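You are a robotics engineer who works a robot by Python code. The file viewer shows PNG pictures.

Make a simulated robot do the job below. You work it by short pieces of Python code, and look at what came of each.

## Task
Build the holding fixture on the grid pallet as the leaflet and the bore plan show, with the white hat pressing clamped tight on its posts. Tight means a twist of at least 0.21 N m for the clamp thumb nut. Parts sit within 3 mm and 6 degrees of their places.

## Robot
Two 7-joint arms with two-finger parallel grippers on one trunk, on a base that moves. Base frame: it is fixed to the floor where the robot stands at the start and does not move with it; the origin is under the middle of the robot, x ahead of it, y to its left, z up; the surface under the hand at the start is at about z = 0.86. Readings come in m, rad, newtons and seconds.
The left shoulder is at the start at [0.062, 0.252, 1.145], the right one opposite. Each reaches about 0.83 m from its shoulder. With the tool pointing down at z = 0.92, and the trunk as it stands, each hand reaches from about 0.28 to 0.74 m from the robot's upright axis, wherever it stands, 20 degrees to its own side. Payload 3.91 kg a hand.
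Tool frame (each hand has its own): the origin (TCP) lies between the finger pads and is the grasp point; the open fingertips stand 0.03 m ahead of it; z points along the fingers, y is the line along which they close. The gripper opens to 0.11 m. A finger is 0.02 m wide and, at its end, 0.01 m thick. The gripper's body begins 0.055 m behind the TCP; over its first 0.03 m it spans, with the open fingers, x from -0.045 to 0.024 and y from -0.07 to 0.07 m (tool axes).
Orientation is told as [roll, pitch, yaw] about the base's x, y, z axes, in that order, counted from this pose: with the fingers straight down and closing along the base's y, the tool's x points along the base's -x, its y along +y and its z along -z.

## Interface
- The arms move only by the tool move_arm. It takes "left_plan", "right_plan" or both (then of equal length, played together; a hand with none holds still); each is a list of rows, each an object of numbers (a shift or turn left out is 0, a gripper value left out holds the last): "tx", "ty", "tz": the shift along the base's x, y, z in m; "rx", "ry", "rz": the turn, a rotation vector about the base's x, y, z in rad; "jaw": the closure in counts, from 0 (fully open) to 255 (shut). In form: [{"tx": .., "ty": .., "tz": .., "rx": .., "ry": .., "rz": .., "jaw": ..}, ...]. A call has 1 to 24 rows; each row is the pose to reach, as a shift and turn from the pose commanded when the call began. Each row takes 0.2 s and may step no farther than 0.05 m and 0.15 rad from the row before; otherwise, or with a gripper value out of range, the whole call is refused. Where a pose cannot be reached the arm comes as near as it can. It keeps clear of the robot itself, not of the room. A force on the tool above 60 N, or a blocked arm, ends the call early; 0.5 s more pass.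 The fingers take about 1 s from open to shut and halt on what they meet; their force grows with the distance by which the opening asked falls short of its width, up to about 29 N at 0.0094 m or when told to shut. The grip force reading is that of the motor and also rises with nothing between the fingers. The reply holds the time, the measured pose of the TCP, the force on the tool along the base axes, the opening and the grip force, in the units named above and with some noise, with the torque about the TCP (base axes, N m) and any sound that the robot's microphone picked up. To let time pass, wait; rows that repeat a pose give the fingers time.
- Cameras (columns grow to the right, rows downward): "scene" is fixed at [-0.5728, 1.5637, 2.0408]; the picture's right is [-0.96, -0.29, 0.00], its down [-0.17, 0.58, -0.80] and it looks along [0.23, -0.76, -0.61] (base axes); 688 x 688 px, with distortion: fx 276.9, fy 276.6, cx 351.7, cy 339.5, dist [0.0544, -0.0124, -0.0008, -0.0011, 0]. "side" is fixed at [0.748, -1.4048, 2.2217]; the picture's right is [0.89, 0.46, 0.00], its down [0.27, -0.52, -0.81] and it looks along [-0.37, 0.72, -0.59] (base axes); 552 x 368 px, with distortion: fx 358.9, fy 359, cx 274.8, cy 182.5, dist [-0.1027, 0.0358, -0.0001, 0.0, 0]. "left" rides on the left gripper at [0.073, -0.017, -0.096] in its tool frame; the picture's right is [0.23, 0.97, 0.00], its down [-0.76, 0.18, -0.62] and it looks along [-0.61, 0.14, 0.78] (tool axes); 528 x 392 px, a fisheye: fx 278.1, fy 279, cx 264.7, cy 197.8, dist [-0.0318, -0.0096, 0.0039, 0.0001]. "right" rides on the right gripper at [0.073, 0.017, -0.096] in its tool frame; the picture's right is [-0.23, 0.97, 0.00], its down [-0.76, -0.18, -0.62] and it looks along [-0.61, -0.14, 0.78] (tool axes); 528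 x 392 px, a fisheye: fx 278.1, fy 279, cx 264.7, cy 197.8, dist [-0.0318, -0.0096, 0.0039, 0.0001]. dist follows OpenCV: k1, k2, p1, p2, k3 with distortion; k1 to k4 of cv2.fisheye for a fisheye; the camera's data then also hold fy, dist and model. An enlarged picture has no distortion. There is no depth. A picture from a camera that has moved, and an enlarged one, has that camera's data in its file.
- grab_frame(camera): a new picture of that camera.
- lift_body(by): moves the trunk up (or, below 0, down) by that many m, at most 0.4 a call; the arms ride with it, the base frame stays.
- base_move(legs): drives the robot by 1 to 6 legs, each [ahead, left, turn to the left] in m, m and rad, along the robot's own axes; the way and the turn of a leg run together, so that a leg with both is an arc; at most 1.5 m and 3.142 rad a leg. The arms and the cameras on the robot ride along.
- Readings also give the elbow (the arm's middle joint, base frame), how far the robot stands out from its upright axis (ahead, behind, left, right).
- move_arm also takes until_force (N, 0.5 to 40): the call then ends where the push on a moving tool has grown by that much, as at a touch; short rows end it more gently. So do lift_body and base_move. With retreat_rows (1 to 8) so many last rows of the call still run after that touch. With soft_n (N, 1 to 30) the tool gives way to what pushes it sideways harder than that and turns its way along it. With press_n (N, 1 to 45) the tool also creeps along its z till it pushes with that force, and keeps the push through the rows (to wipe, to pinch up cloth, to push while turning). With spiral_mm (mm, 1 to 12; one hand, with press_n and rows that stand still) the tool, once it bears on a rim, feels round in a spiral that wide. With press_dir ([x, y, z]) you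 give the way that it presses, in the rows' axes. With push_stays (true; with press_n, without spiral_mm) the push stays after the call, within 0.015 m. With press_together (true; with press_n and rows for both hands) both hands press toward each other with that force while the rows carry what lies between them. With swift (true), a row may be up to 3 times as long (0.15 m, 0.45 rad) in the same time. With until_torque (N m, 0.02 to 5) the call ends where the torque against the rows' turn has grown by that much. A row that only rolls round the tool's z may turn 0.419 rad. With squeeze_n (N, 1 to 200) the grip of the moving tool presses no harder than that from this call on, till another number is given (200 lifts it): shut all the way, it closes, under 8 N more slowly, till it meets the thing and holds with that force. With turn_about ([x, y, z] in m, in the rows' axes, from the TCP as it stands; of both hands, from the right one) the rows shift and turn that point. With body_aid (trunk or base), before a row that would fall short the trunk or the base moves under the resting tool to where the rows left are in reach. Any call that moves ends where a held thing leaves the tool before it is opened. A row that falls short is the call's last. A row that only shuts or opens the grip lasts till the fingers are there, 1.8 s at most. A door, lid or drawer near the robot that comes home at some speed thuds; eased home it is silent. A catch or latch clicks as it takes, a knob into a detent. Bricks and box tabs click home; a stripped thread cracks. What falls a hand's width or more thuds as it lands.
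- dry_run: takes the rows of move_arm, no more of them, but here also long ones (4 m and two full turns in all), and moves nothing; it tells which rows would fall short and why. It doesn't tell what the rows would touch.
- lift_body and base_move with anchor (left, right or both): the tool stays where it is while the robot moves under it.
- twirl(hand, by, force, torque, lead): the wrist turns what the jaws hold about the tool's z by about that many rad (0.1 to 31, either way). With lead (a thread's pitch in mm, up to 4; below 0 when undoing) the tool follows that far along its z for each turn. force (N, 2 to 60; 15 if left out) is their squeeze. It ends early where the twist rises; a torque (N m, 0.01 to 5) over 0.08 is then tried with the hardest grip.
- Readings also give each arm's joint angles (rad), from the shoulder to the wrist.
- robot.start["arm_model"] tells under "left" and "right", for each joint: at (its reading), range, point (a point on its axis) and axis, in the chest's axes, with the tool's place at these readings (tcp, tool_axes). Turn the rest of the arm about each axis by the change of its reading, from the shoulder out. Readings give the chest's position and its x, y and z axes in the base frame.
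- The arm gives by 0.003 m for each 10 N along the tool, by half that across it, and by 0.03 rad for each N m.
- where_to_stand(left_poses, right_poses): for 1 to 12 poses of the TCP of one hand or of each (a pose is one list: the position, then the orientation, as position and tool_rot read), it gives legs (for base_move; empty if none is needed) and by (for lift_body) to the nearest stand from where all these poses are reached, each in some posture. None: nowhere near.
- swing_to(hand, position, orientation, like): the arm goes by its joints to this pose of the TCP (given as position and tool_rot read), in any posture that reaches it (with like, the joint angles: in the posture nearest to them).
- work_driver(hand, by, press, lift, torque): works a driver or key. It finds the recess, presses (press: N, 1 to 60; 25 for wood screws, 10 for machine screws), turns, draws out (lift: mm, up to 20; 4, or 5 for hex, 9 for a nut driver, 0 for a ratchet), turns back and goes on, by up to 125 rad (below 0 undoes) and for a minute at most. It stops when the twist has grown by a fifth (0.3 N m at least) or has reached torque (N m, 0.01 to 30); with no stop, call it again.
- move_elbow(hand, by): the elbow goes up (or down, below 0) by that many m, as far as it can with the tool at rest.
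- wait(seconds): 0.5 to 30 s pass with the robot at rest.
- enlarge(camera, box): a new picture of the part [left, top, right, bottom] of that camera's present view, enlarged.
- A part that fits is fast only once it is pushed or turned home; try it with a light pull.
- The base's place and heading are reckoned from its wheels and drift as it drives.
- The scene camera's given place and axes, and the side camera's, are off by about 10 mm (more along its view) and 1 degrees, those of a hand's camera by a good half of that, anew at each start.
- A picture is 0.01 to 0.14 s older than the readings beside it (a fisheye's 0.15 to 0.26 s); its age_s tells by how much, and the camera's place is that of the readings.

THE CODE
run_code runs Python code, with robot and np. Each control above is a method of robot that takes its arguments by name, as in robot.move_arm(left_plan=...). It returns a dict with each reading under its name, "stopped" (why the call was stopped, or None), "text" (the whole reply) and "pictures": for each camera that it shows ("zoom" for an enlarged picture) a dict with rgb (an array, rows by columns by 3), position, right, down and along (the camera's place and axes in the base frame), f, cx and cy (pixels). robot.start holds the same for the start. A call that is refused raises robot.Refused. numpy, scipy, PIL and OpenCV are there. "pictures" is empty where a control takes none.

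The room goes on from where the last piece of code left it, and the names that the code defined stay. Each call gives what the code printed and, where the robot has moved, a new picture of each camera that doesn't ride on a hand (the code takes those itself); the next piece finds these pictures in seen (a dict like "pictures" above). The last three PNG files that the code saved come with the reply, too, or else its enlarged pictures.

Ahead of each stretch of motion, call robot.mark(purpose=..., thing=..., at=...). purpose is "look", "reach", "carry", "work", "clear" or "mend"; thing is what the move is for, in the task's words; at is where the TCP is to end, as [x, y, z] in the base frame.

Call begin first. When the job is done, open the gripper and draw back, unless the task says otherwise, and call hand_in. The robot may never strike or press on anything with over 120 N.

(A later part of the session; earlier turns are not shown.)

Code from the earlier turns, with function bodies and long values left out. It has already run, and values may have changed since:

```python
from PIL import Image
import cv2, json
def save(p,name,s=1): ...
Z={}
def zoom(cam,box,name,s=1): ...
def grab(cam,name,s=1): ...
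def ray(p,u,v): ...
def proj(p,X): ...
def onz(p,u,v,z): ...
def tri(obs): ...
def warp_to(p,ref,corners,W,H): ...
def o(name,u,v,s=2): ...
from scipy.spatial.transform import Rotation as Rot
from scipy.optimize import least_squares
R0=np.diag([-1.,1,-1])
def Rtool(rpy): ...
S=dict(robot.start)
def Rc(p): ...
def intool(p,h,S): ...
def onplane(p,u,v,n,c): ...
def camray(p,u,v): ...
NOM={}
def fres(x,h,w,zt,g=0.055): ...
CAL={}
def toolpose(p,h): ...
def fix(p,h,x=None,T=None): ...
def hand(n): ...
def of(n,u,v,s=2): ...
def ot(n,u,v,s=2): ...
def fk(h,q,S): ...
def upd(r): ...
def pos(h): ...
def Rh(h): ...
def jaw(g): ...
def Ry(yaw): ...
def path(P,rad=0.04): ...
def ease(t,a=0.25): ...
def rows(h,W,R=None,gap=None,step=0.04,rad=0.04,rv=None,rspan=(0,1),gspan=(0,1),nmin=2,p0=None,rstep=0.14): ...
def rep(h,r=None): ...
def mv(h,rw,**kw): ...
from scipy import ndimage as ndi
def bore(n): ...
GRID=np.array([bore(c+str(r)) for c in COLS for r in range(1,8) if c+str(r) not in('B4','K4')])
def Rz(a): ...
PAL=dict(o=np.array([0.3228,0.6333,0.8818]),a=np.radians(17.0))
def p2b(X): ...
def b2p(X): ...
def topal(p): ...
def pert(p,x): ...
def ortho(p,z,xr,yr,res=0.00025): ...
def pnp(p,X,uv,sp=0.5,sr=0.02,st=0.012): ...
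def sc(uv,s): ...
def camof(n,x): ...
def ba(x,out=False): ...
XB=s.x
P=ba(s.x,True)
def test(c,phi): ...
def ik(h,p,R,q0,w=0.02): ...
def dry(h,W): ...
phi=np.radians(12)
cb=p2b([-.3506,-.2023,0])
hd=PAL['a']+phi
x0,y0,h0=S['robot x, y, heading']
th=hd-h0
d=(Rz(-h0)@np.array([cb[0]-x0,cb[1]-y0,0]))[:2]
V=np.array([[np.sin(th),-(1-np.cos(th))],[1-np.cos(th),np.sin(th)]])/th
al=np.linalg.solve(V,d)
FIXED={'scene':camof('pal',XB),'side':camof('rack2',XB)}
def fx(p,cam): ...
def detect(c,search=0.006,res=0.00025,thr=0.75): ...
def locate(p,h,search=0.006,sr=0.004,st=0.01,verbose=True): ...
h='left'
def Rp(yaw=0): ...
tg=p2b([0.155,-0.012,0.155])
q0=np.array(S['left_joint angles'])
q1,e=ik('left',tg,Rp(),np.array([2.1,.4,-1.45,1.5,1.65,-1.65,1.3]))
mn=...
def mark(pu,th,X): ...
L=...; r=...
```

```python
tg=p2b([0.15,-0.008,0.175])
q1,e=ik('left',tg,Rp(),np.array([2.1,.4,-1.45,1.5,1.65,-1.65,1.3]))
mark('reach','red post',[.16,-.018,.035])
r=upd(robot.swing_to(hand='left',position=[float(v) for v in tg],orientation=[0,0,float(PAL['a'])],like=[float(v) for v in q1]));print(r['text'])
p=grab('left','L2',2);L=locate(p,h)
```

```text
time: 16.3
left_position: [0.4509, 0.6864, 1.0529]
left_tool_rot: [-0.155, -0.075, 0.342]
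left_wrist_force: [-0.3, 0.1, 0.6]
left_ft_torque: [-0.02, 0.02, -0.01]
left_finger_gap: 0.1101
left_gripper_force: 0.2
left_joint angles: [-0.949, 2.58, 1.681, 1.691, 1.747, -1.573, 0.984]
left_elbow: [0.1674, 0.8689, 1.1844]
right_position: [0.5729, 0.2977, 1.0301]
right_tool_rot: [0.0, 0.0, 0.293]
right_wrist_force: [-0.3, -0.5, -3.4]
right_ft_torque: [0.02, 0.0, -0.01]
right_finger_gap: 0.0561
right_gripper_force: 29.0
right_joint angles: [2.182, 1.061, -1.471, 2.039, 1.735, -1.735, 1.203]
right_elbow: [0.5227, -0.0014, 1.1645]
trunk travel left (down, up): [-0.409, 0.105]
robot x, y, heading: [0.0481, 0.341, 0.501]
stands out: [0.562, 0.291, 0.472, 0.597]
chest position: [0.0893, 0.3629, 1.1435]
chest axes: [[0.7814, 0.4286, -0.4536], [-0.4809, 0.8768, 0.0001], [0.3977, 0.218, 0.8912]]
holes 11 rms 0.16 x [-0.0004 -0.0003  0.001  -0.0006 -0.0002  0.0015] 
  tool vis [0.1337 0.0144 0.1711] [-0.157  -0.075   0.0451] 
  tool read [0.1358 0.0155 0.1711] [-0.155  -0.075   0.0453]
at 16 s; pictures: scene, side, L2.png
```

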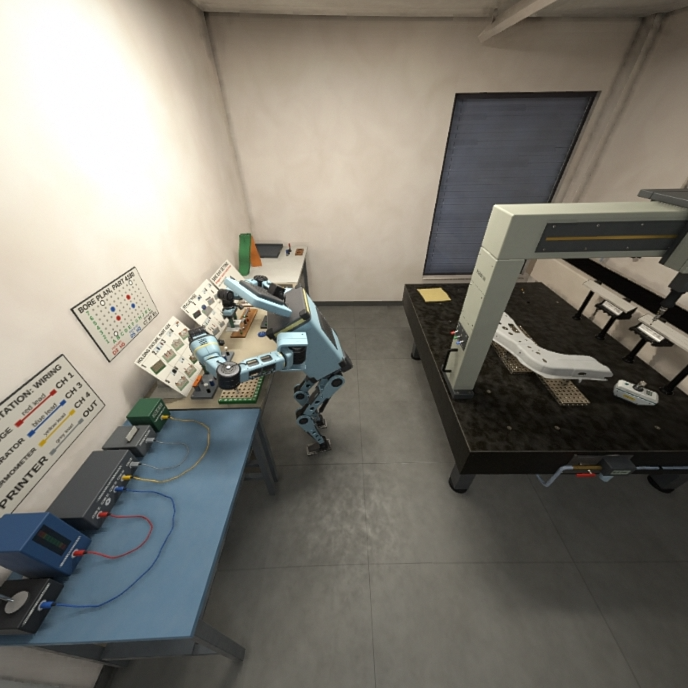

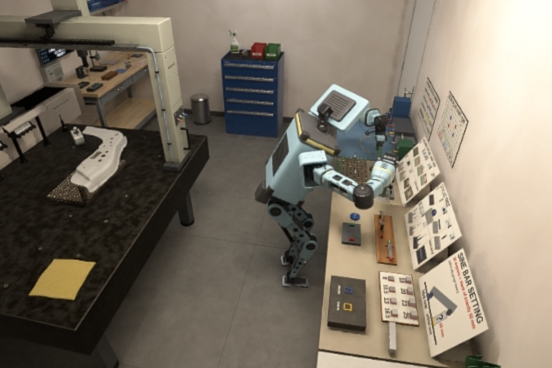

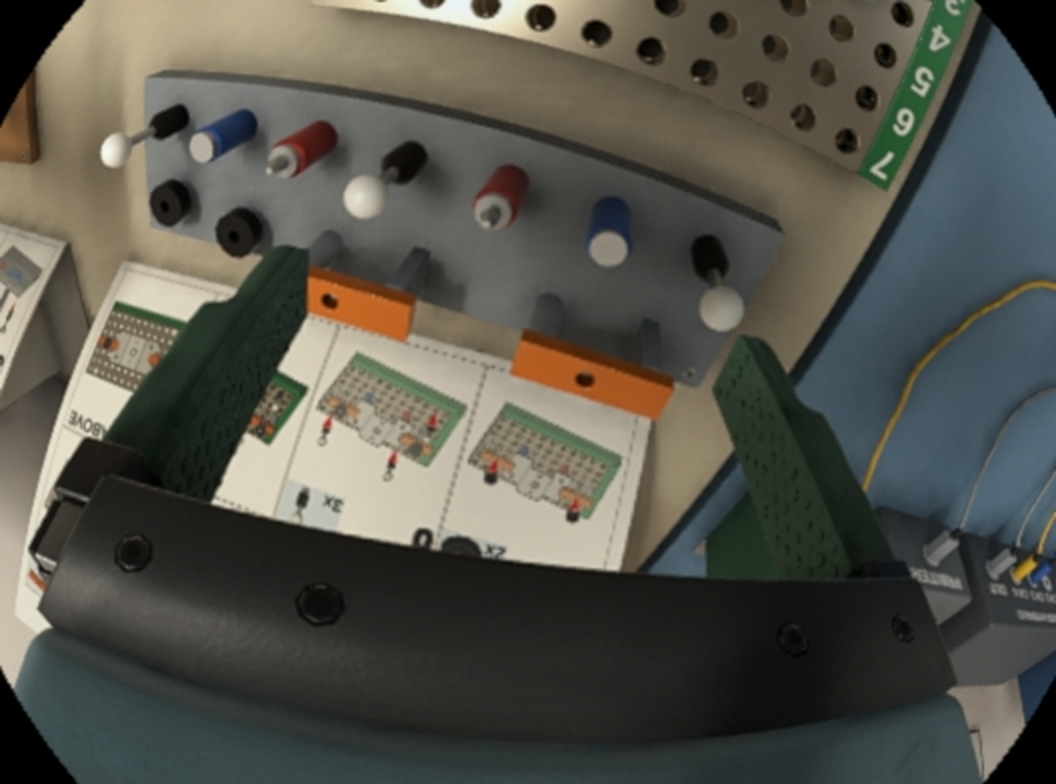

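```python
S0={'chest axes':[[0.8997,0,-0.4365],[0,1,0],[0.4365,0,0.8997]],'chest position':[0.0438,0,1.1546]}
def jac(h,q,SS):
    R,p,_=fk(h,q,SS);J=np.zeros((6,7))
    for i in range(7):
        d=np.zeros(7);d[i]=1e-5;R2,p2,_=fk(h,q+d,SS);J[:3,i]=(p2-p)/1e-5;J[3:,i]=Rot.from_matrix(R2@R.T).as_rotvec()/1e-5
    return R,p,J
rg=np.array(robot.start['arm_model']['left']['range'])
def simswing(q0,q1,k,n=40,wr=.3,lam=.02,qs=None):
    q=q0.copy() if qs is None else qs.copy();tr=[]
    for t in list(np.linspace(0,1,n))+[1]*5:
        qr=q0+(q1-q0)*t;Rr,pr,_=fk('left',qr,S0)
        R,p,J=jac('left',q,S0);W=np.r_[1,1,1,wr,wr,wr]
        e=W*np.r_[pr-p,Rot.from_matrix(Rr@R.T).as_rotvec()];J=W[:,None]*J
        Ji=J.T@np.linalg.inv(J@J.T+lam**2*np.eye(6))
        q=np.clip(q+Ji@e+k*(np.eye(7)-Ji@J)@(qr-q),rg[:,0],rg[:,1]);tr.append(q)
    return np.array(tr)
qa=np.array([0.391,1.904,0.536,2.162,2.115,-1.745,0.744])
print(q1)
for k in (0,.01,.03,.1,.3):
    print(k,simswing(qa,q1,k)[-1])
def dryp(h,W):
    rw=[]
    for w in W:
        d=p2b(w[:3])-pos(h);rv=Rot.from_matrix(Rp(w[3] if len(w)>3 else 0)@Rh(h).T).as_rotvec();rw.append(dict(tx=d[0],ty=d[1],tz=d[2],rx=rv[0],ry=rv[1],rz=rv[2]))
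    return robot.dry_run(**{h+'_plan':rw})['text']
print(dryp('left',[[.16,-.018,.1]]))
print(dryp('left',[[.16,.034,.1],[.16,.034,.035]]))
print(dryp('left',[[-.025,.05,.1],[-.025,.05,.04]]))
print(robot.dry_run(left_plan=[dict(tx=0)])['text'])
```

```text
[ 2.1443  0.3814 -1.444   1.5167  1.6764 -1.7472  0.9471]
0 [-0.5665  2.5656  1.0777  1.5739  2.1118 -1.3076  0.834 ]
0.01 [-0.5291  2.5656  1.0207  1.5794  2.1572 -1.2677  0.8123]
0.03 [-0.4781  2.5656  0.9413  1.5883  2.2238 -1.2119  0.778 ]
0.1 [-0.3887  2.5656  0.7958  1.609   2.359  -1.1085  0.701 ]
0.3 [ 2.1369  0.3805 -1.4334  1.5167  1.6691 -1.7547  0.9479]
every row is in reach
every row is in reach
every row is in reach
every row is in reach
at 16 s; pictures: scene, side
```

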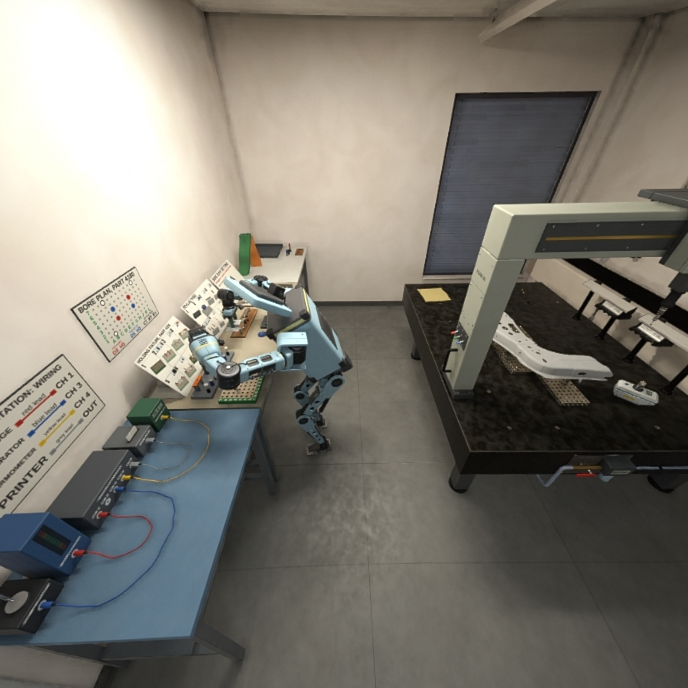

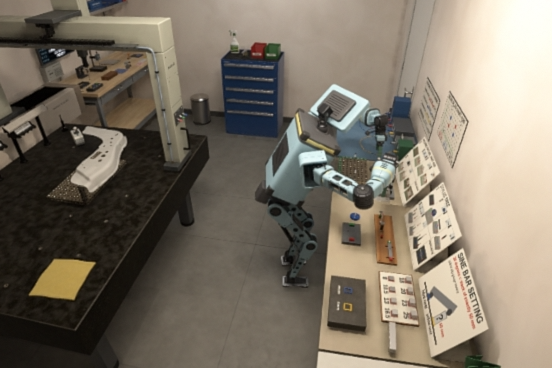

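```python
print(dryp('left',[[.16,-.174,.1]]))
print(dryp('left',[[.16,-.07,.1]]))
print(dryp('left',[[.25,-.26,.1]]))
print(dryp('left',[[-.025,-.05,.1]]))
r=robot.dry_run(left_plan=[dict(tx=0)]);print({k:v for k,v in r.items() if k!='pictures'})
print(fk('left',S['left_joint angles'],S))
zoom('scene',[170,280,340,420],'sA',1.3)
```

```text
every row is in reach
every row is in reach
left hand would fall short: row 1 (row 1: the arm would meet the robot's body; short by 0.132 m and 0.07 rad; no clear posture reaches the last pose from here; it does with the base 0.141 m ahead and -0.141 to the left; with body_aid the robot looks for a place from which the rows are in reach)
every row is in reach
{'stopped': None, 'text': 'every row is in reach', 'every row is in reach': ''}
(array([[-0.9402, -0.3184,  0.1204],
       [-0.3323,  0.9353, -0.1217],
       [-0.0738, -0.1544, -0.9852]]), array([0.4496, 0.6853, 1.0525]), [array([0.0174, 0.531 , 1.1344]), array([-0.0163,  0.5924,  1.1345]), array([0.0314, 0.6792, 1.1471]), array([0.1681, 0.8669, 1.1824]), array([0.2626, 0.8326, 1.2038]), array([0.4267, 0.7084, 1.2396]), array([0.4333, 0.7017, 1.1854])])
at 16 s; pictures: scene, side, sA.png
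```

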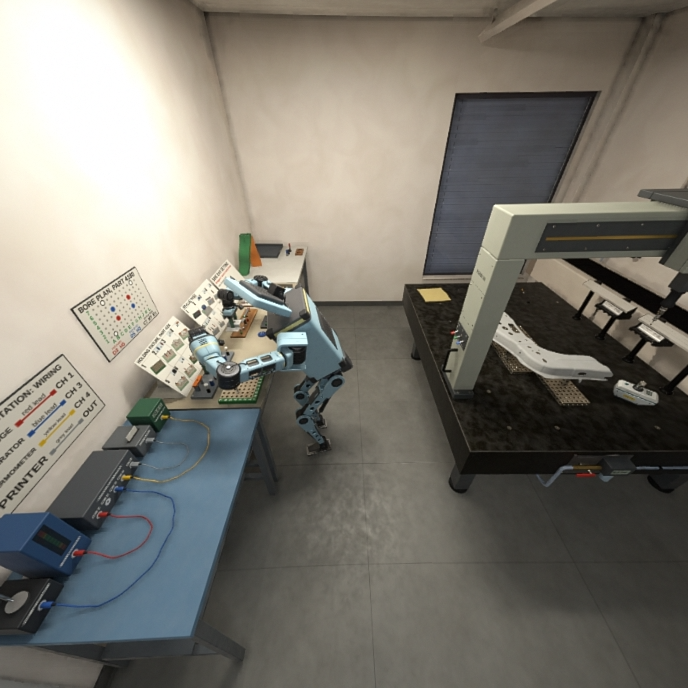

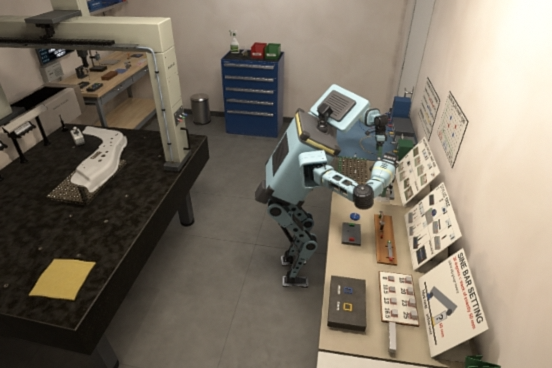

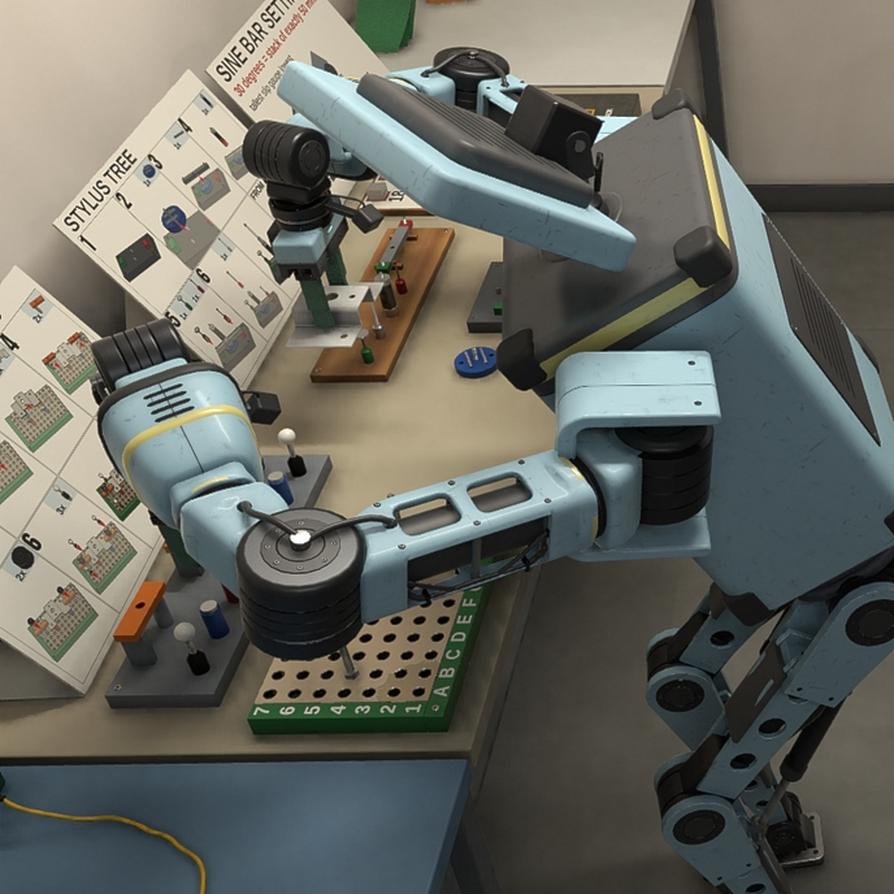

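```python
Sa={'chest axes':[[0.7888, 0.4328, -0.4364], [-0.4807, 0.8769, 0.0008], [0.383, 0.2092, 0.8997]],'chest position':[0.0866, 0.3606, 1.1555]}
print(fk('right',[2.093, 1.059, -1.424, 2.039, 1.696, -1.74, 1.201],Sa)[2][3],fk('right',S['right_joint angles'],S)[2][3])
qn=np.array(S['left_joint angles'])
def simc(path,qs,we,k,wr=.3,lam=.02,vmax=.3,home=None):
    q=qs.copy();tr=[]
    for qr in path:
        Rr,pr,ptr=fk('left',qr,S0)
        for it in range(2):
            R,p,pts=fk('left',q,S0);J=np.zeros((9,7))
            for i in range(7):
                d=np.zeros(7);d[i]=1e-5;R2,p2,pt2=fk('left',q+d,S0);J[:3,i]=(p2-p)/1e-5;J[3:6,i]=Rot.from_matrix(R2@R.T).as_rotvec()/1e-5;J[6:,i]=(pt2[3]-pts[3])/1e-5
            W=np.r_[1,1,1,wr,wr,wr,we,we,we]
            e=W*np.r_[pr-p,Rot.from_matrix(Rr@R.T).as_rotvec(),ptr[3]-pts[3]];J=W[:,None]*J
            from scipy.optimize import lsq_linear
            dq=lsq_linear(np.r_[J,lam*np.eye(7),k*np.eye(7)],np.r_[e,np.zeros(7),k*((qr if home is None else home)-q)],bounds=(np.maximum(rg[:,0]-q,-vmax),np.minimum(rg[:,1]-q,vmax)),method='bvls').x
            q=q+dq
        tr.append(q)
    return np.array(tr)
def lin(a,b,n=25,hold=5): return [a+(b-a)*t for t in list(np.linspace(0,1,n))+[1]*hold]
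for we,k in((0,0),(.03,0),(.1,0),(.3,0),(0,.003)):
    print('old',we,k,simc(lin(qa,q1),qa,we,k)[-1])
for Xr in ([.25,.46,1.03],[.28,.46,1.03],[.23,.44,1.05]):
    def f(z):
        q=np.r_[0.05,z];R,t,_=fk('left',q,S0);return np.r_[t-Xr,Rot.from_matrix(R@Ry(-phi).T).as_rotvec()]
    qm=np.r_[0.05,least_squares(f,[1.2,.4,2.2,1.2,-1.9,.5]).x];print(Xr,qm,fk('left',qm,S0)[2][3])
    for we,k in((0,0),(.03,0),(.3,0),(0,.003)):
        a=simc(lin(q1,qm),qn,we,k)[-1];b=simc(lin(qm,q1),a,we,k)[-1];print('  ',we,k,a.round(2),b.round(2))
```

```text
[ 0.5209 -0.0031  1.1641] [ 0.522  -0.0019  1.1637]
old 0 0 [-0.9541  2.5656  1.6379  1.7046  1.7211 -1.6143  0.9811]
old 0.03 0 [-0.953   2.5656  1.6363  1.7045  1.7219 -1.6133  0.9809]
old 0.1 0 [-1.0001  2.5656  1.6992  1.709   1.6874 -1.6537  0.9872]
old 0.3 0 [ 2.1443  0.3814 -1.444   1.5167  1.6764 -1.7472  0.9471]
old 0 0.003 [-0.9635  2.5656  1.6506  1.7053  1.7142 -1.6226  0.9825]
[0.25, 0.46, 1.03] [ 0.05    1.1298  0.9843  2.3954  1.6765 -2.2296  0.3544] [0.0304 0.5636 1.0294]
   0 0 [-1.07  1.21  1.82  2.4   1.78 -1.78  0.28] [-0.78  2.57  1.39  1.72  1.85 -1.45  0.95]
   0.03 0 [-0.75  1.23  1.57  2.4   1.75 -1.9   0.3 ] [-1.04  2.57  1.75  1.71  1.66 -1.68  0.99]
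   0.3 0 [-0.4   1.21  1.29  2.4   1.71 -2.01  0.32] [ 2.14  0.38 -1.44  1.52  1.68 -1.75  0.95]
   0 0.003 [-0.45  1.22  1.35  2.4   1.73 -2.01  0.32] [-1.02  2.57  1.73  1.71  1.67 -1.67  0.99]
[0.28, 0.46, 1.03] [ 0.05    1.2295  0.895   2.3237  1.6539 -2.1245  0.3532] [0.0441 0.5734 1.0563]
   0 0 [-1.04  1.31  1.78  2.32  1.75 -1.79  0.31] [-0.82  2.57  1.46  1.71  1.82 -1.5   0.96]
   0.03 0 [-0.86  1.32  1.63  2.32  1.74 -1.84  0.31] [-1.02  2.57  1.72  1.71  1.68 -1.67  0.99]
   0.3 0 [-0.23  1.28  1.1   2.33  1.68 -2.01  0.34] [ 2.14  0.38 -1.44  1.52  1.68 -1.75  0.95]
   0 0.003 [-0.26  1.29  1.13  2.32  1.69 -2.01  0.34] [-1.06  2.57  1.78  1.72  1.65 -1.7   0.99]
[0.23, 0.44, 1.05] [ 0.05    1.1596  1.0686  2.4678  1.8333 -2.2542  0.4875] [0.0325 0.5675 1.04  ]
   0 0 [-1.05  1.2   1.91  2.47  1.88 -1.84  0.35] [-1.05  2.57  1.77  1.72  1.65 -1.7   0.99]
   0.03 0 [-0.71  1.22  1.65  2.47  1.86 -1.96  0.39] [-1.    2.57  1.7   1.71  1.69 -1.65  0.99]
   0.3 0 [-0.52  1.22  1.48  2.47  1.84 -2.01  0.41] [ 2.14  0.38 -1.44  1.52  1.68 -1.75  0.95]
   0 0.003 [-0.59  1.22  1.55  2.47  1.85 -2.01  0.41] [-1.03  2.57  1.75  1.71  1.66 -1.68  0.99]
at 16 s; pictures: none, as the robot has not moved
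```

```python
def post(Xr,j1,j2):
    def f(z):
        q=np.r_[j1,j2,z];R,t,_=fk('left',q,S0);return np.r_[(t-Xr)*[1,1,5],.15*Rot.from_matrix(R@Ry(-phi).T).as_rotvec()]
    return np.r_[j1,j2,least_squares(f,[.3,2.1,1.6,-1.7,.5],bounds=([-2,0,0,-1.85,-2],[2,2.3,2.6,0,2])).x]
def show(a,b):
    for t in np.linspace(0,1,6):
        R,p,pts=fk('left',a+(b-a)*t,S);f=[b2p(p+R@[0,s*.065,.03]) for s in(1,-1)];print('     ',b2p(p),f[0][2].round(3),f[1][2].round(3),'tilt',np.degrees(np.arccos(-R[2,2])).round(),'elb',b2p(pts[3]))
qm=post([.30,.42,1.06],0.1,1.15);q2=post([.42,.30,1.07],1.3,0.95)
print(qm,q2);show(q1,qm);print();show(qm,q2);print();show(q2,q1)
for we,k in((0,0),(.03,0),(.1,0),(.3,0),(0,.003)):
    a=simc(lin(q1,qm),qn,we,k)[-1];b=simc(lin(qm,q2,12),a,we,k)[-1];c=simc(lin(q2,q1,12),b,we,k)[-1];print('  ',we,k,a.round(2),b.round(2),c.round(2))
```

```text
[ 0.1     1.15    0.972   2.3     1.7948 -1.85    0.3442] [ 1.3     0.95   -0.313   2.1714  1.5644 -1.85    0.75  ]
      [ 0.1513 -0.007   0.1536] 0.123 0.124 tilt 1.0 elb [-0.0468  0.2212  0.2892]
      [0.1136 0.0098 0.1371] 0.083 0.137 tilt 25.0 elb [-0.0847  0.2667  0.179 ]
      [0.0741 0.0882 0.1242] 0.06 0.143 tilt 40.0 elb [-0.1658  0.3033  0.0986]
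      [0.0105 0.1834 0.1133] 0.048 0.135 tilt 43.0 elb [-0.2688  0.3305  0.066 ]
      [-0.067   0.2545  0.1252] 0.066 0.136 tilt 36.0 elb [-0.3646  0.3499  0.0848]
      [-0.1277  0.2822  0.1611] 0.117 0.15 tilt 24.0 elb [-0.427   0.3644  0.1409]

      [-0.1277  0.2822  0.1611] 0.117 0.15 tilt 24.0 elb [-0.427   0.3644  0.1409]
      [-0.1001  0.2685  0.1513] 0.104 0.145 tilt 27.0 elb [-0.3955  0.3637  0.1205]
      [-0.0689  0.2482  0.1473] 0.097 0.145 tilt 29.0 elb [-0.3571  0.363   0.1083]
      [-0.0369  0.2225  0.1495] 0.099 0.148 tilt 29.0 elb [-0.3144  0.3618  0.1066]
      [-0.0066  0.1936  0.1572] 0.107 0.154 tilt 28.0 elb [-0.2704  0.3596  0.1163]
      [0.0198 0.1645 0.1687] 0.122 0.162 tilt 25.0 elb [-0.2284  0.3561  0.1379]

      [0.0198 0.1645 0.1687] 0.122 0.162 tilt 25.0 elb [-0.2284  0.3561  0.1379]
      [0.0542 0.1219 0.1633] 0.113 0.159 tilt 25.0 elb [-0.18    0.3369  0.1472]
      [0.0833 0.0772 0.1595] 0.109 0.155 tilt 22.0 elb [-0.1346  0.3135  0.1691]
      [0.1072 0.0366 0.1557] 0.108 0.146 tilt 17.0 elb [-0.0956  0.2861  0.2017]
      [0.1287 0.0069 0.1525] 0.112 0.134 tilt 10.0 elb [-0.0658  0.2551  0.2428]
      [ 0.1513 -0.007   0.1536] 0.123 0.124 tilt 1.0 elb [-0.0468  0.2212  0.2892]
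   0 0 [-1.05  1.23  1.83  2.3   1.95 -1.43  0.21] [-1.04  1.85  1.79  2.17  1.79 -1.35  0.7 ] [-1.01  2.57  1.71  1.71  1.68 -1.66  0.99]
   0.03 0 [-0.75  1.25  1.6   2.3   1.91 -1.53  0.25] [-0.82  1.84  1.55  2.17  1.82 -1.29  0.68] [-1.01  2.57  1.71  1.71  1.68 -1.66  0.99]
   0.1 0 [ 0.1   1.15  0.97  2.3   1.8  -1.85  0.34] [ 1.3   0.95 -0.31  2.17  1.56 -1.85  0.75] [ 2.14  0.38 -1.44  1.52  1.67 -1.75  0.95]
   0.3 0 [ 0.1   1.15  0.97  2.3   1.79 -1.85  0.34] [ 1.3   0.95 -0.31  2.17  1.56 -1.85  0.75] [ 2.14  0.38 -1.44  1.52  1.68 -1.75  0.95]
   0 0.003 [-0.09  1.19  1.1   2.3   1.82 -1.76  0.32] [ 0.03  2.03  0.54  2.17  2.06 -0.95  0.53] [-0.81  2.57  1.43  1.71  1.83 -1.48  0.96]
at 16 s; pictures: none, as the robot has not moved
```

```python
x0,y0,h0=S['robot x, y, heading']
def r2b(X): return Rz(h0)@np.array(X,float)+[x0,y0,0]
side=r2b([.25,.46,1.03]);print(b2p(side))
rw=rows('left',[side],None,gap=0.036,p0=tg,step=.048);print(len(rw))
print(robot.dry_run(left_plan=rw)['text'])
robot.mark(purpose='mend',thing='left arm posture, to reach the posts',at=[float(v) for v in side])
r=mv('left',rw);print(r['text'])
print(dryp('left',[[.16,-.174,.15]]))
```

```text
[-0.1989  0.3041  0.1482]
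14
every row is in reach
left t 19.3 p [0.0458, 0.8641, 1.0305] rot [-0.005, 0.002, 0.297] F [0.7, -0.7, 0.3] T [-0.02, 0.0, 0.0] gap 0.0361 gf 0.0 stop None
    ["left joints allow a turn about the tool's z of: [3.316, -2.618]"]
time: 19.3
left_position: [0.0458, 0.8641, 1.0305]
left_tool_rot: [-0.005, 0.002, 0.297]
left_wrist_force: [0.7, -0.7, 0.3]
left_ft_torque: [-0.02, 0.0, 0.0]
left_finger_gap: 0.0361
left_gripper_force: 0.0
left_joint angles: [-1.091, 1.21, 1.834, 2.393, 1.784, -1.775, 0.278]
left_elbow: [-0.2527, 0.8309, 1.1517]
right_position: [0.573, 0.2976, 1.0302]
right_tool_rot: [0.0, 0.0, 0.293]
right_wrist_force: [-0.5, 0.3, -3.5]
right_ft_torque: [-0.01, -0.01, 0.0]
right_finger_gap: 0.0561
right_gripper_force: 28.9
right_joint angles: [2.096, 1.059, -1.429, 2.039, 1.698, -1.737, 1.201]
right_elbow: [0.5239, -0.0047, 1.167]
left joints allow a turn about the tool's z of: [3.316, -2.618]
trunk travel left (down, up): [-0.409, 0.105]
robot x, y, heading: [0.0481, 0.341, 0.501]
stands out: [0.491, 0.287, 0.642, 0.597]
chest position: [0.0863, 0.3603, 1.1548]
chest axes: [[0.7891, 0.4328, -0.4359], [-0.4808, 0.8768, 0.0001], [0.3822, 0.2095, 0.9]]
left hand would fall short: row 1 (row 1: joint 2 at its end (1 is at the shoulder); short by 0.209 m and 0.0 rad; another posture of the arm reaches the last pose; with body_aid the robot looks for a place from which the rows are in reach)
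at 19 s; pictures: scene, side
```

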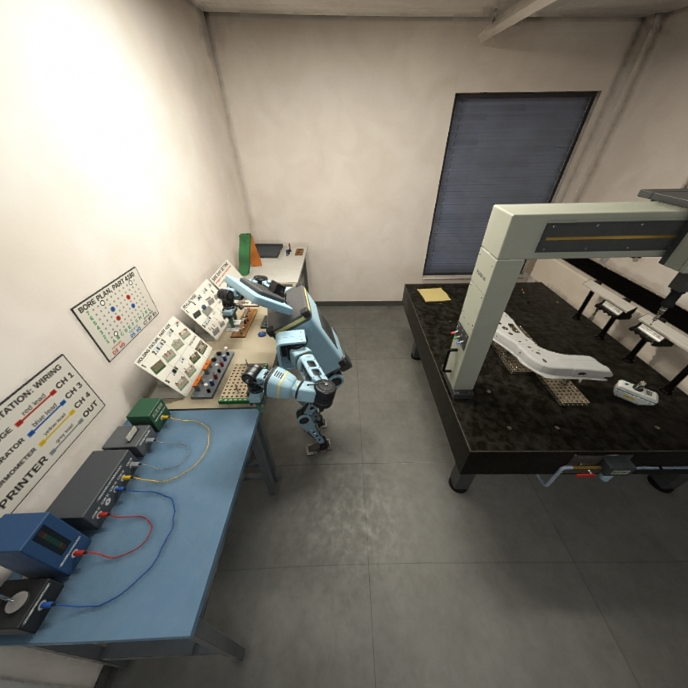

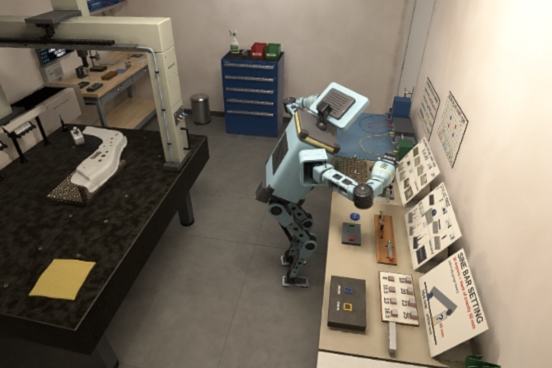

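```python
qn=np.array(S['left_joint angles'])
def show(a,b,n=8):
    for t in np.linspace(0,1,n):
        R,p,pts=fk('left',a+(b-a)*t,S);f=[b2p(p+R@[0,s*.03,.03]) for s in(1,-1)];print('     ',b2p(p),f[0][2].round(3),f[1][2].round(3),'tilt',np.degrees(np.arccos(-R[2,2])).round(),'elb',b2p(pts[3]))
q1,e=ik('left',tg,Rp(),np.array([2.1,.4,-1.45,1.5,1.65,-1.65,1.3]))
show(qn,q1);print()
for Xr,j1,j2 in (([.42,.30,1.07],1.3,0.95),([.45,.27,1.05],1.45,0.85),([.47,.22,1.05],1.65,0.68)):
    q2=post(Xr,j1,j2);print(q2);show(qn,q2)
    for we,k in((.03,0),(.1,0)):
        print(we,simc(lin(qn,q2),qn,we,k)[-1])
```

```text
[-0.2001  0.3027  0.1477] 0.118 0.118 tilt 0.0 elb [-0.4959  0.3571  0.2695]
      [-0.1991  0.3203  0.1109] 0.075 0.089 tilt 14.0 elb [-0.5118  0.3407  0.1988]
      [-0.1598  0.3025  0.0625] 0.021 0.052 tilt 30.0 elb [-0.4807  0.3262  0.1166]
      [-0.0803  0.2451  0.0348] -0.007 0.034 tilt 44.0 elb [-0.3998  0.3133  0.0535]
      [0.0092 0.1564 0.0481] 0.006 0.052 tilt 50.0 elb [-0.2859  0.2996  0.0375]
      [0.0743 0.0604 0.0888] 0.047 0.088 tilt 45.0 elb [-0.1696  0.2811  0.0816]
      [ 0.1128 -0.0058  0.1292] 0.089 0.116 tilt 27.0 elb [-0.0836  0.2547  0.1791]
      [ 0.15  -0.008  0.175] 0.145 0.145 tilt 0.0 elb [-0.0509  0.2192  0.3074]

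[ 1.3     0.95   -0.313   2.1714  1.5644 -1.85    0.75  ]
      [-0.2001  0.3027  0.1477] 0.118 0.118 tilt 0.0 elb [-0.4959  0.3571  0.2695]
      [-0.1923  0.3061  0.1349] 0.102 0.108 tilt 7.0 elb [-0.4986  0.3532  0.2264]
      [-0.1721  0.3003  0.1213] 0.086 0.098 tilt 14.0 elb [-0.4841  0.3514  0.1816]
      [-0.1396  0.2852  0.1129] 0.076 0.094 tilt 20.0 elb [-0.4518  0.3515  0.1421]
      [-0.0984  0.2614  0.1147] 0.076 0.099 tilt 25.0 elb [-0.4041  0.353   0.115 ]
      [-0.0546  0.2308  0.129 ] 0.09 0.115 tilt 28.0 elb [-0.3462  0.3548  0.106 ]
      [-0.0144  0.1965  0.1545] 0.117 0.14 tilt 28.0 elb [-0.2853  0.3559  0.1185]
      [0.018  0.1632 0.1877] 0.152 0.17 tilt 26.0 elb [-0.2296  0.355   0.1529]
0.03 [-0.8361  1.8449  1.5681  2.1713  1.8216 -1.2954  0.6828]
0.1 [ 1.3     0.9499 -0.3129  2.1714  1.5644 -1.8501  0.75  ]
[ 1.45    0.85   -0.5568  2.0562  1.4828 -1.85    0.7774]
      [-0.2001  0.3027  0.1477] 0.118 0.118 tilt 0.0 elb [-0.4959  0.3571  0.2695]
      [-0.194   0.3112  0.1292] 0.096 0.103 tilt 7.0 elb [-0.5013  0.3512  0.2217]
      [-0.1719  0.3066  0.1076] 0.072 0.086 tilt 15.0 elb [-0.4853  0.3473  0.1702]
      [-0.1326  0.2884  0.0917] 0.053 0.074 tilt 22.0 elb [-0.4469  0.3455  0.1249]
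      [-0.0814  0.2576  0.0891] 0.049 0.075 tilt 27.0 elb [-0.389   0.345   0.0954]
      [-0.0273  0.2176  0.1033] 0.063 0.091 tilt 29.0 elb [-0.3193  0.3446  0.0897]
      [0.0206 0.1744 0.1315] 0.093 0.117 tilt 27.0 elb [-0.2481  0.3426  0.1116]
      [0.0576 0.1363 0.1679] 0.132 0.148 tilt 21.0 elb [-0.1865  0.3376  0.1604]
0.03 [-0.9802  2.0356  1.6598  2.0561  1.7492 -1.3558  0.7552]
0.1 [ 1.4498  0.8498 -0.5564  2.0562  1.4826 -1.8503  0.7773]
[ 1.65    0.68   -0.805   1.9031  1.4726 -1.85    0.876 ]
      [-0.2001  0.3027  0.1477] 0.118 0.118 tilt 0.0 elb [-0.4959  0.3571  0.2695]
      [-0.1972  0.3164  0.1239] 0.09 0.098 tilt 8.0 elb [-0.506   0.3474  0.2148]
      [-0.1724  0.311   0.0931] 0.056 0.074 tilt 18.0 elb [-0.4878  0.3398  0.153 ]
      [-0.1227  0.2847  0.0698] 0.03 0.057 tilt 27.0 elb [-0.4387  0.3343  0.0989]
      [-0.0569  0.2394  0.067 ] 0.026 0.058 tilt 33.0 elb [-0.3639  0.3299  0.0677]
      [0.0087 0.1813 0.088 ] 0.046 0.08 tilt 34.0 elb [-0.2757  0.3245  0.0703]
      [0.0607 0.1221 0.1251] 0.085 0.112 tilt 28.0 elb [-0.1906  0.3159  0.1107]
      [0.097  0.0772 0.168 ] 0.132 0.147 tilt 17.0 elb [-0.1252  0.3023  0.1847]
0.03 [-1.0245  2.2945  1.7093  1.9029  1.7332 -1.4485  0.8632]
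0.1 [ 1.6495  0.6796 -0.8042  1.9031  1.4722 -1.8506  0.876 ]
at 19 s; pictures: none, as the robot has not moved
```

```python
q2=post([.37,.35,1.06],0.85,0.97);print(q2);show(qn,q2,5)
R,p,_=fk('left',q2,S);rpy=Rot.from_matrix(R@R0.T).as_euler('xyz')
robot.mark(purpose='mend',thing='left arm posture, to reach the posts',at=[float(v) for v in p])
r=upd(robot.swing_to(hand='left',position=[float(v) for v in p],orientation=[float(v) for v in rpy],like=[float(v) for v in q2]));print(r['text'])
print(dryp('left',[[.16,-.018,.15],[.16,-.174,.15]]))
```

```text
[ 0.85    0.97    0.2159  2.3     1.5869 -1.85    0.5923]
      [-0.2001  0.3027  0.1477] 0.118 0.118 tilt 0.0 elb [-0.4959  0.3571  0.2695]
      [-0.1864  0.3039  0.1356] 0.103 0.109 tilt 10.0 elb [-0.4968  0.351   0.2071]
      [-0.1479  0.2872  0.1275] 0.092 0.107 tilt 20.0 elb [-0.4609  0.3494  0.1456]
      [-0.0912  0.2533  0.1394] 0.103 0.123 tilt 28.0 elb [-0.3911  0.351   0.1064]
      [-0.0335  0.2055  0.1776] 0.142 0.162 tilt 33.0 elb [-0.3025  0.3529  0.1072]
time: 23.4
left_position: [0.2339, 0.8185, 1.0593]
left_tool_rot: [-0.377, -0.436, 0.373]
left_wrist_force: [-0.1, -0.6, -0.1]
left_ft_torque: [-0.03, 0.0, 0.03]
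left_finger_gap: 0.0361
left_gripper_force: 0.1
left_joint angles: [0.457, 1.491, 0.312, 2.299, 1.805, -1.295, 0.525]
left_elbow: [-0.154, 0.8964, 1.1267]
right_position: [0.573, 0.2977, 1.0302]
right_tool_rot: [0.0, 0.0, 0.293]
right_wrist_force: [0.3, -0.1, -3.6]
right_ft_torque: [-0.02, 0.02, 0.03]
right_finger_gap: 0.0561
right_gripper_force: 28.6
right_joint angles: [2.089, 1.058, -1.414, 2.039, 1.698, -1.745, 1.203]
right_elbow: [0.5206, -0.0046, 1.1609]
trunk travel left (down, up): [-0.41, 0.105]
robot x, y, heading: [0.0481, 0.341, 0.501]
stands out: [0.491, 0.288, 0.655, 0.598]
chest position: [0.0868, 0.362, 1.1549]
chest axes: [[0.788, 0.4323, -0.4384], [-0.4809, 0.8768, 0.0002], [0.3844, 0.2107, 0.8988]]
every row is in reach
at 23 s; pictures: scene, side
```

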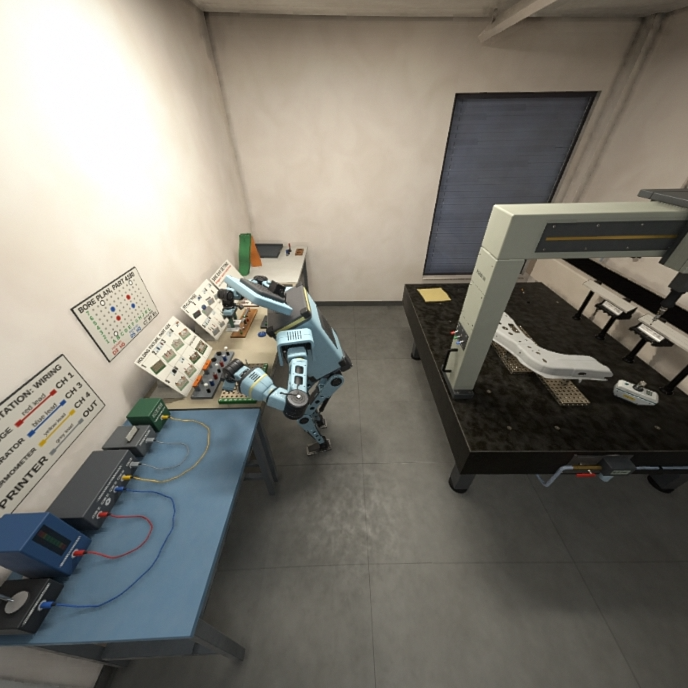

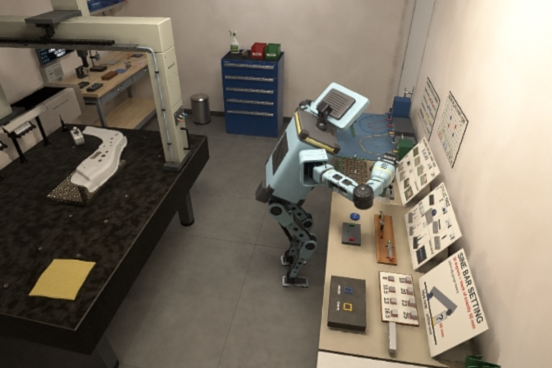

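```python
r=upd(robot.move_elbow(hand='left',by=-0.12));print(r['text'])
print(dryp('left',[[.16,-.018,.15],[.16,-.174,.15]]))
```

```text
time: 24.7
left_position: [0.234, 0.8185, 1.059]
left_tool_rot: [-0.38, -0.438, 0.374]
left_wrist_force: [-0.2, 0.3, -0.4]
left_ft_torque: [0.01, 0.0, -0.01]
left_finger_gap: 0.0361
left_gripper_force: 0.1
left_joint angles: [0.819, 1.049, 0.195, 2.3, 1.621, -1.761, 0.588]
left_elbow: [-0.0871, 0.8875, 1.0084]
right_position: [0.5732, 0.2977, 1.0297]
right_tool_rot: [0.0, 0.001, 0.293]
right_wrist_force: [-0.4, 0.8, -2.8]
right_ft_torque: [0.0, -0.01, -0.02]
right_finger_gap: 0.0561
right_gripper_force: 29.0
right_joint angles: [2.084, 1.058, -1.417, 2.039, 1.695, -1.742, 1.201]
right_elbow: [0.5211, -0.0006, 1.1623]
trunk travel left (down, up): [-0.41, 0.105]
robot x, y, heading: [0.0481, 0.341, 0.501]
stands out: [0.491, 0.287, 0.624, 0.598]
chest position: [0.0874, 0.3613, 1.1545]
chest axes: [[0.7889, 0.4327, -0.4364], [-0.4808, 0.8768, 0.0001], [0.3827, 0.2097, 0.8997]]
every row is in reach
at 25 s; pictures: scene, side
```

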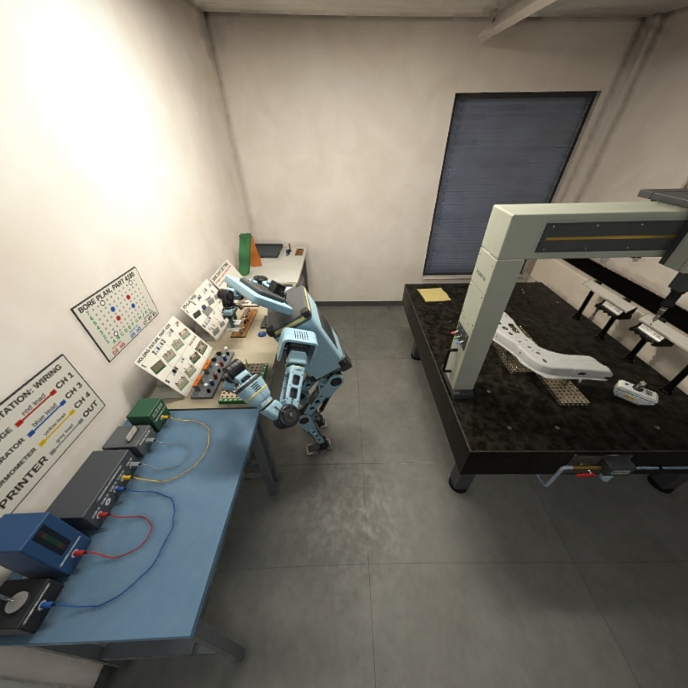

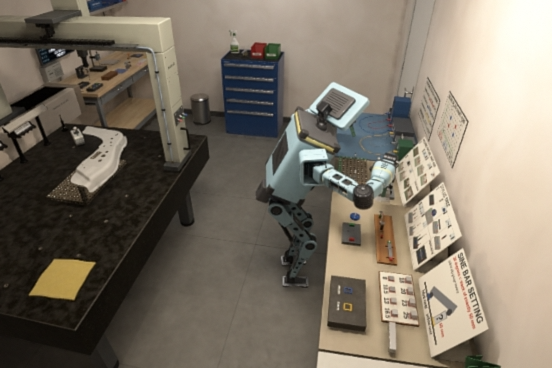

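```python
def simrows(h,rw,q=None):
    q=np.array(S[h+'_joint angles']) if q is None else q;p0=pos(h);Ra=Rh(h);tr=[]
    from scipy.optimize import lsq_linear
    for w in rw:
        pr=p0+[w['tx'],w['ty'],w['tz']];Rr=Rot.from_rotvec([w['rx'],w['ry'],w['rz']]).as_matrix()@Ra
        for it in range(3):
            R,p,J=jac(h,q,S);e=np.r_[pr-p,Rot.from_matrix(Rr@R.T).as_rotvec()]
            q=q+lsq_linear(np.r_[J,.01*np.eye(7)],np.r_[e,np.zeros(7)],bounds=(rg[:,0]-q-1e-6,rg[:,1]-q+1e-6),method='bvls').x
        tr.append(q)
    return np.array(tr)
h='left'
rw=rows(h,[p2b([.15,-.01,.16]),p2b([.16,-.018,.11])],Rp(),rspan=(.35,.95),step=.035)
tr=simrows(h,rw);print(tr.round(2));print(robot.dry_run(left_plan=rw)['text'])
if tr[:,1].max()<1.2:
    mark('reach','red post',[.16,-.018,.035])
    r=mv(h,rw);print(S['left_joint angles'],S['left_elbow'])
    p=grab('left','L3',2);zoom('left',[185,60,345,220],'L3z',2)
```

```text
[[ 0.84  1.05  0.17  2.3   1.62 -1.76  0.6 ]
 [ 0.91  1.04  0.07  2.3   1.59 -1.74  0.64]
 [ 1.03  1.01 -0.07  2.3   1.54 -1.73  0.69]
 [ 1.15  0.93 -0.22  2.28  1.47 -1.74  0.75]
 [ 1.25  0.84 -0.35  2.25  1.4  -1.76  0.8 ]
 [ 1.37  0.74 -0.49  2.17  1.34 -1.83  0.86]
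 [ 1.48  0.63 -0.61  2.08  1.3  -1.91  0.9 ]
 [ 1.56  0.52 -0.7   1.96  1.26 -1.96  0.92]
 [ 1.63  0.41 -0.79  1.82  1.24 -2.    0.93]
 [ 1.69  0.32 -0.88  1.68  1.22 -2.    0.92]
 [ 1.71  0.28 -0.95  1.58  1.21 -2.01  0.9 ]
 [ 1.73  0.26 -1.01  1.52  1.22 -2.01  0.89]
 [ 1.72  0.25 -1.02  1.51  1.22 -2.    0.89]]
every row is in reach
left t 27.9 p [0.4822, 0.6611, 0.9924] rot [0.004, -0.008, 0.294] F [-0.3, 0.0, 0.2] T [0.0, 0.03, 0.01] gap 0.0361 gf 0.0 stop None
    ["left joints allow a turn about the tool's z of: [3.84, -2.094]"]
[1.939, 0.344, -1.351, 1.513, 1.473, -1.756, 0.946] [0.2243, 0.8205, 1.1258]
at 28 s; pictures: scene, side, L3.png, L3z.png
```

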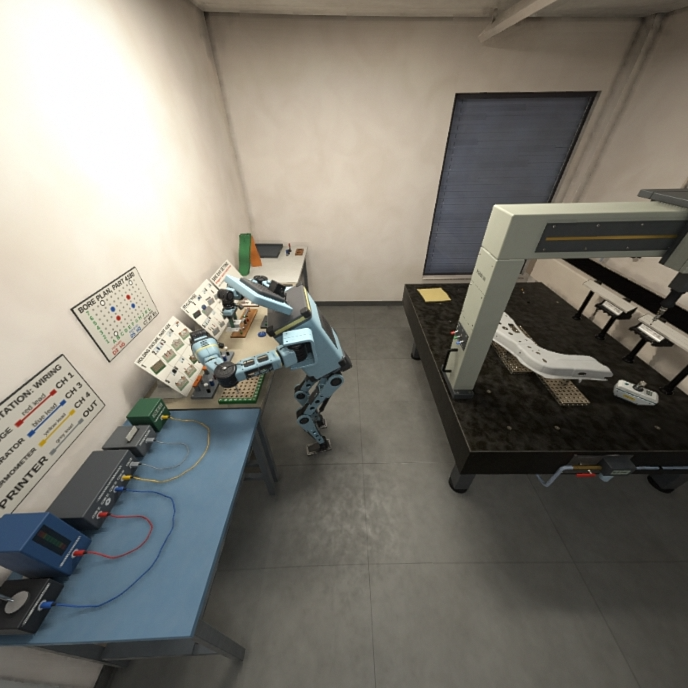

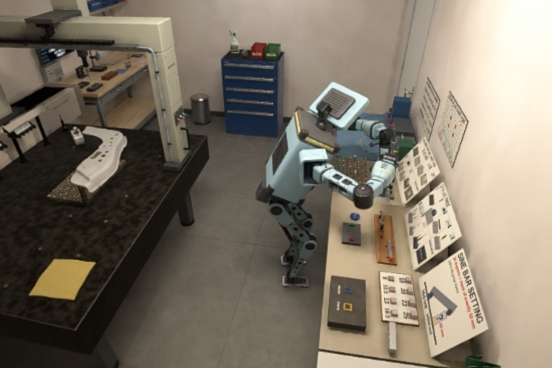

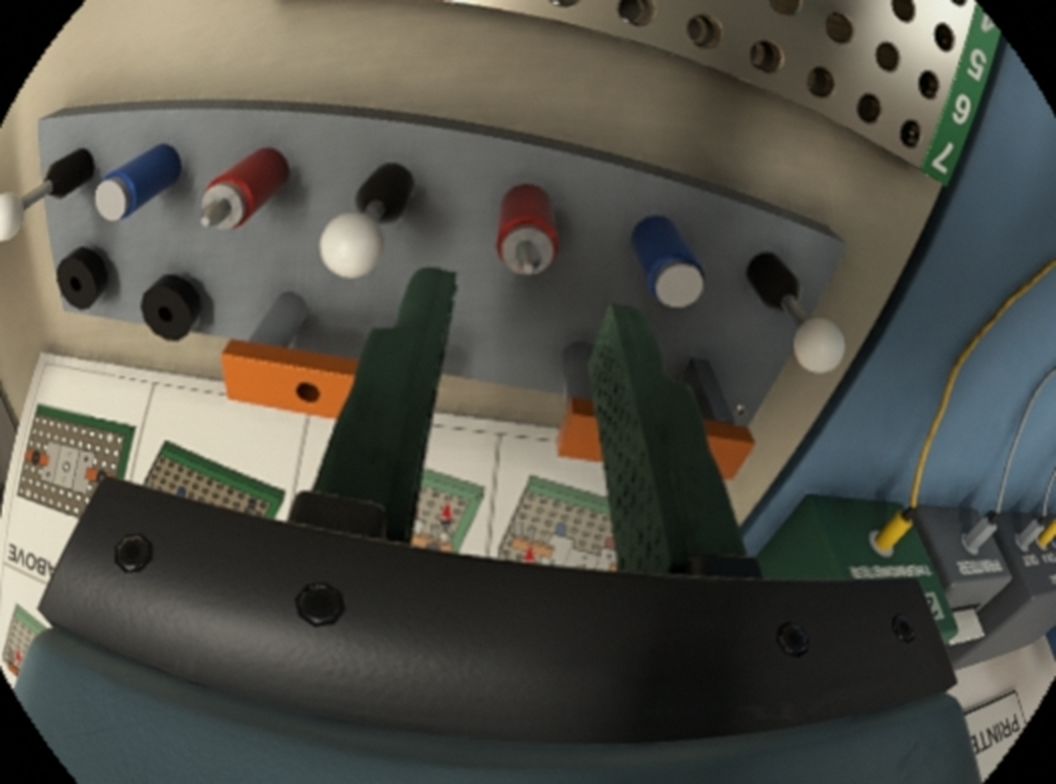

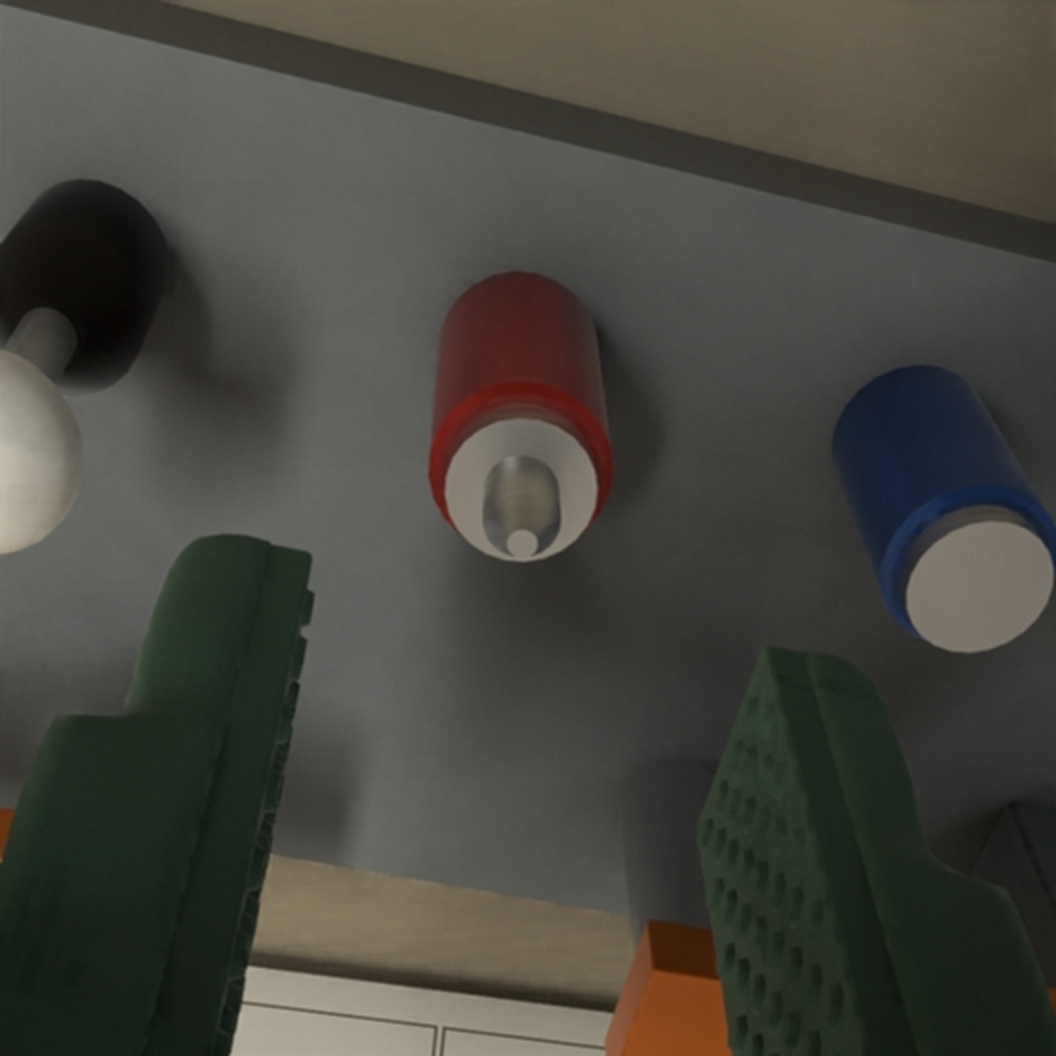

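```python
RD={}
def snap(h,box,name,s=2):
    p=zoom(h,box,name,s) if box is not None else grab(h,name,s)
    RD[name]=(Rh(h),pos(h));return p
for n in('L3','L3z'):RD[n]=(Rh('left'),pos('left'))
def cam(n):
    h=hand(n);Ra,ta=toolpose(Z[n],h)
    if n in RD:
        Rb,tb=RD[n];Ra=Rot.from_matrix([Ra,Rb]).mean().as_matrix();ta=(ta+tb)/2
    return topal(fix(Z[n],h,T=(Ra,ta)))
def op(n,u,v,s=2): return (cam(n),*sc((u,v),s))
print(b2p(pos('left')),b2p(toolpose(Z['L3z'],'left')[1]))
print(onz(*op('L3z',521.5,490),.0345),onz(*op('L3z',522,543),.047),onz(*op('L3z',979,586),.0345))
print(np.linalg.norm(onz(*op('L3z',445,492),.0345)-onz(*op('L3z',598,492),.0345)),np.linalg.norm(onz(*op('L3z',429,470),.031)-onz(*op('L3z',613,470),.031)))
for k,u,v,z in(('ball2',351,245,.0511),('ball3',819,345,.0511),('blue1',111,200,.0345),('nut1',76,283,.012),('nut2',165,313,.012),('cl1',307,391,.0477)):
    print(k,onz(*op('L3',u,v),z),P[k])
for u,v in((313,553),(765,645),(696,842)):
    print(onplane(*ot('L3z',u,v),[0,0,1],0.03))
L=locate(Z['L3'],'left')
```

```text
[ 0.1584 -0.0178  0.1106] [ 0.1584 -0.0164  0.1098]
[ 0.1606 -0.0158  0.0345] [ 0.1606 -0.0158  0.047 ] [0.1606 0.0365 0.0345]
0.016331172956829954 0.01988226703224097
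ball2 [ 0.1606 -0.0687  0.0511] [ 0.1604 -0.07    0.0511]
ball3 [0.1603 0.0882 0.0511] [0.1599 0.086  0.0511]
blue1 [ 0.1605 -0.1729  0.0345] [ 0.1605 -0.1738  0.0345]
nut1 [ 0.2146 -0.2253  0.012 ] [ 0.2148 -0.2264  0.0122]
nut2 [ 0.2243 -0.1679  0.012 ] [ 0.2244 -0.1688  0.012 ]
cl1 [ 0.2223 -0.084   0.0477] [ 0.2222 -0.0849  0.0477]
[ 0.0096 -0.0186  0.03  ]
[0.0096 0.0187 0.03  ]
[-0.0109  0.019   0.03  ]
holes 7 rms 0.14 x [-0.0002 -0.0009  0.0001 -0.0001 -0.0014 -0.0002] 
  tool vis [ 0.1584 -0.0178  0.1097] [ 0.0018 -0.0079 -0.0003] 
  tool read [ 0.1584 -0.0178  0.1106] [ 0.004  -0.008  -0.0027]
at 28 s; pictures: none, as the robot has not moved
```

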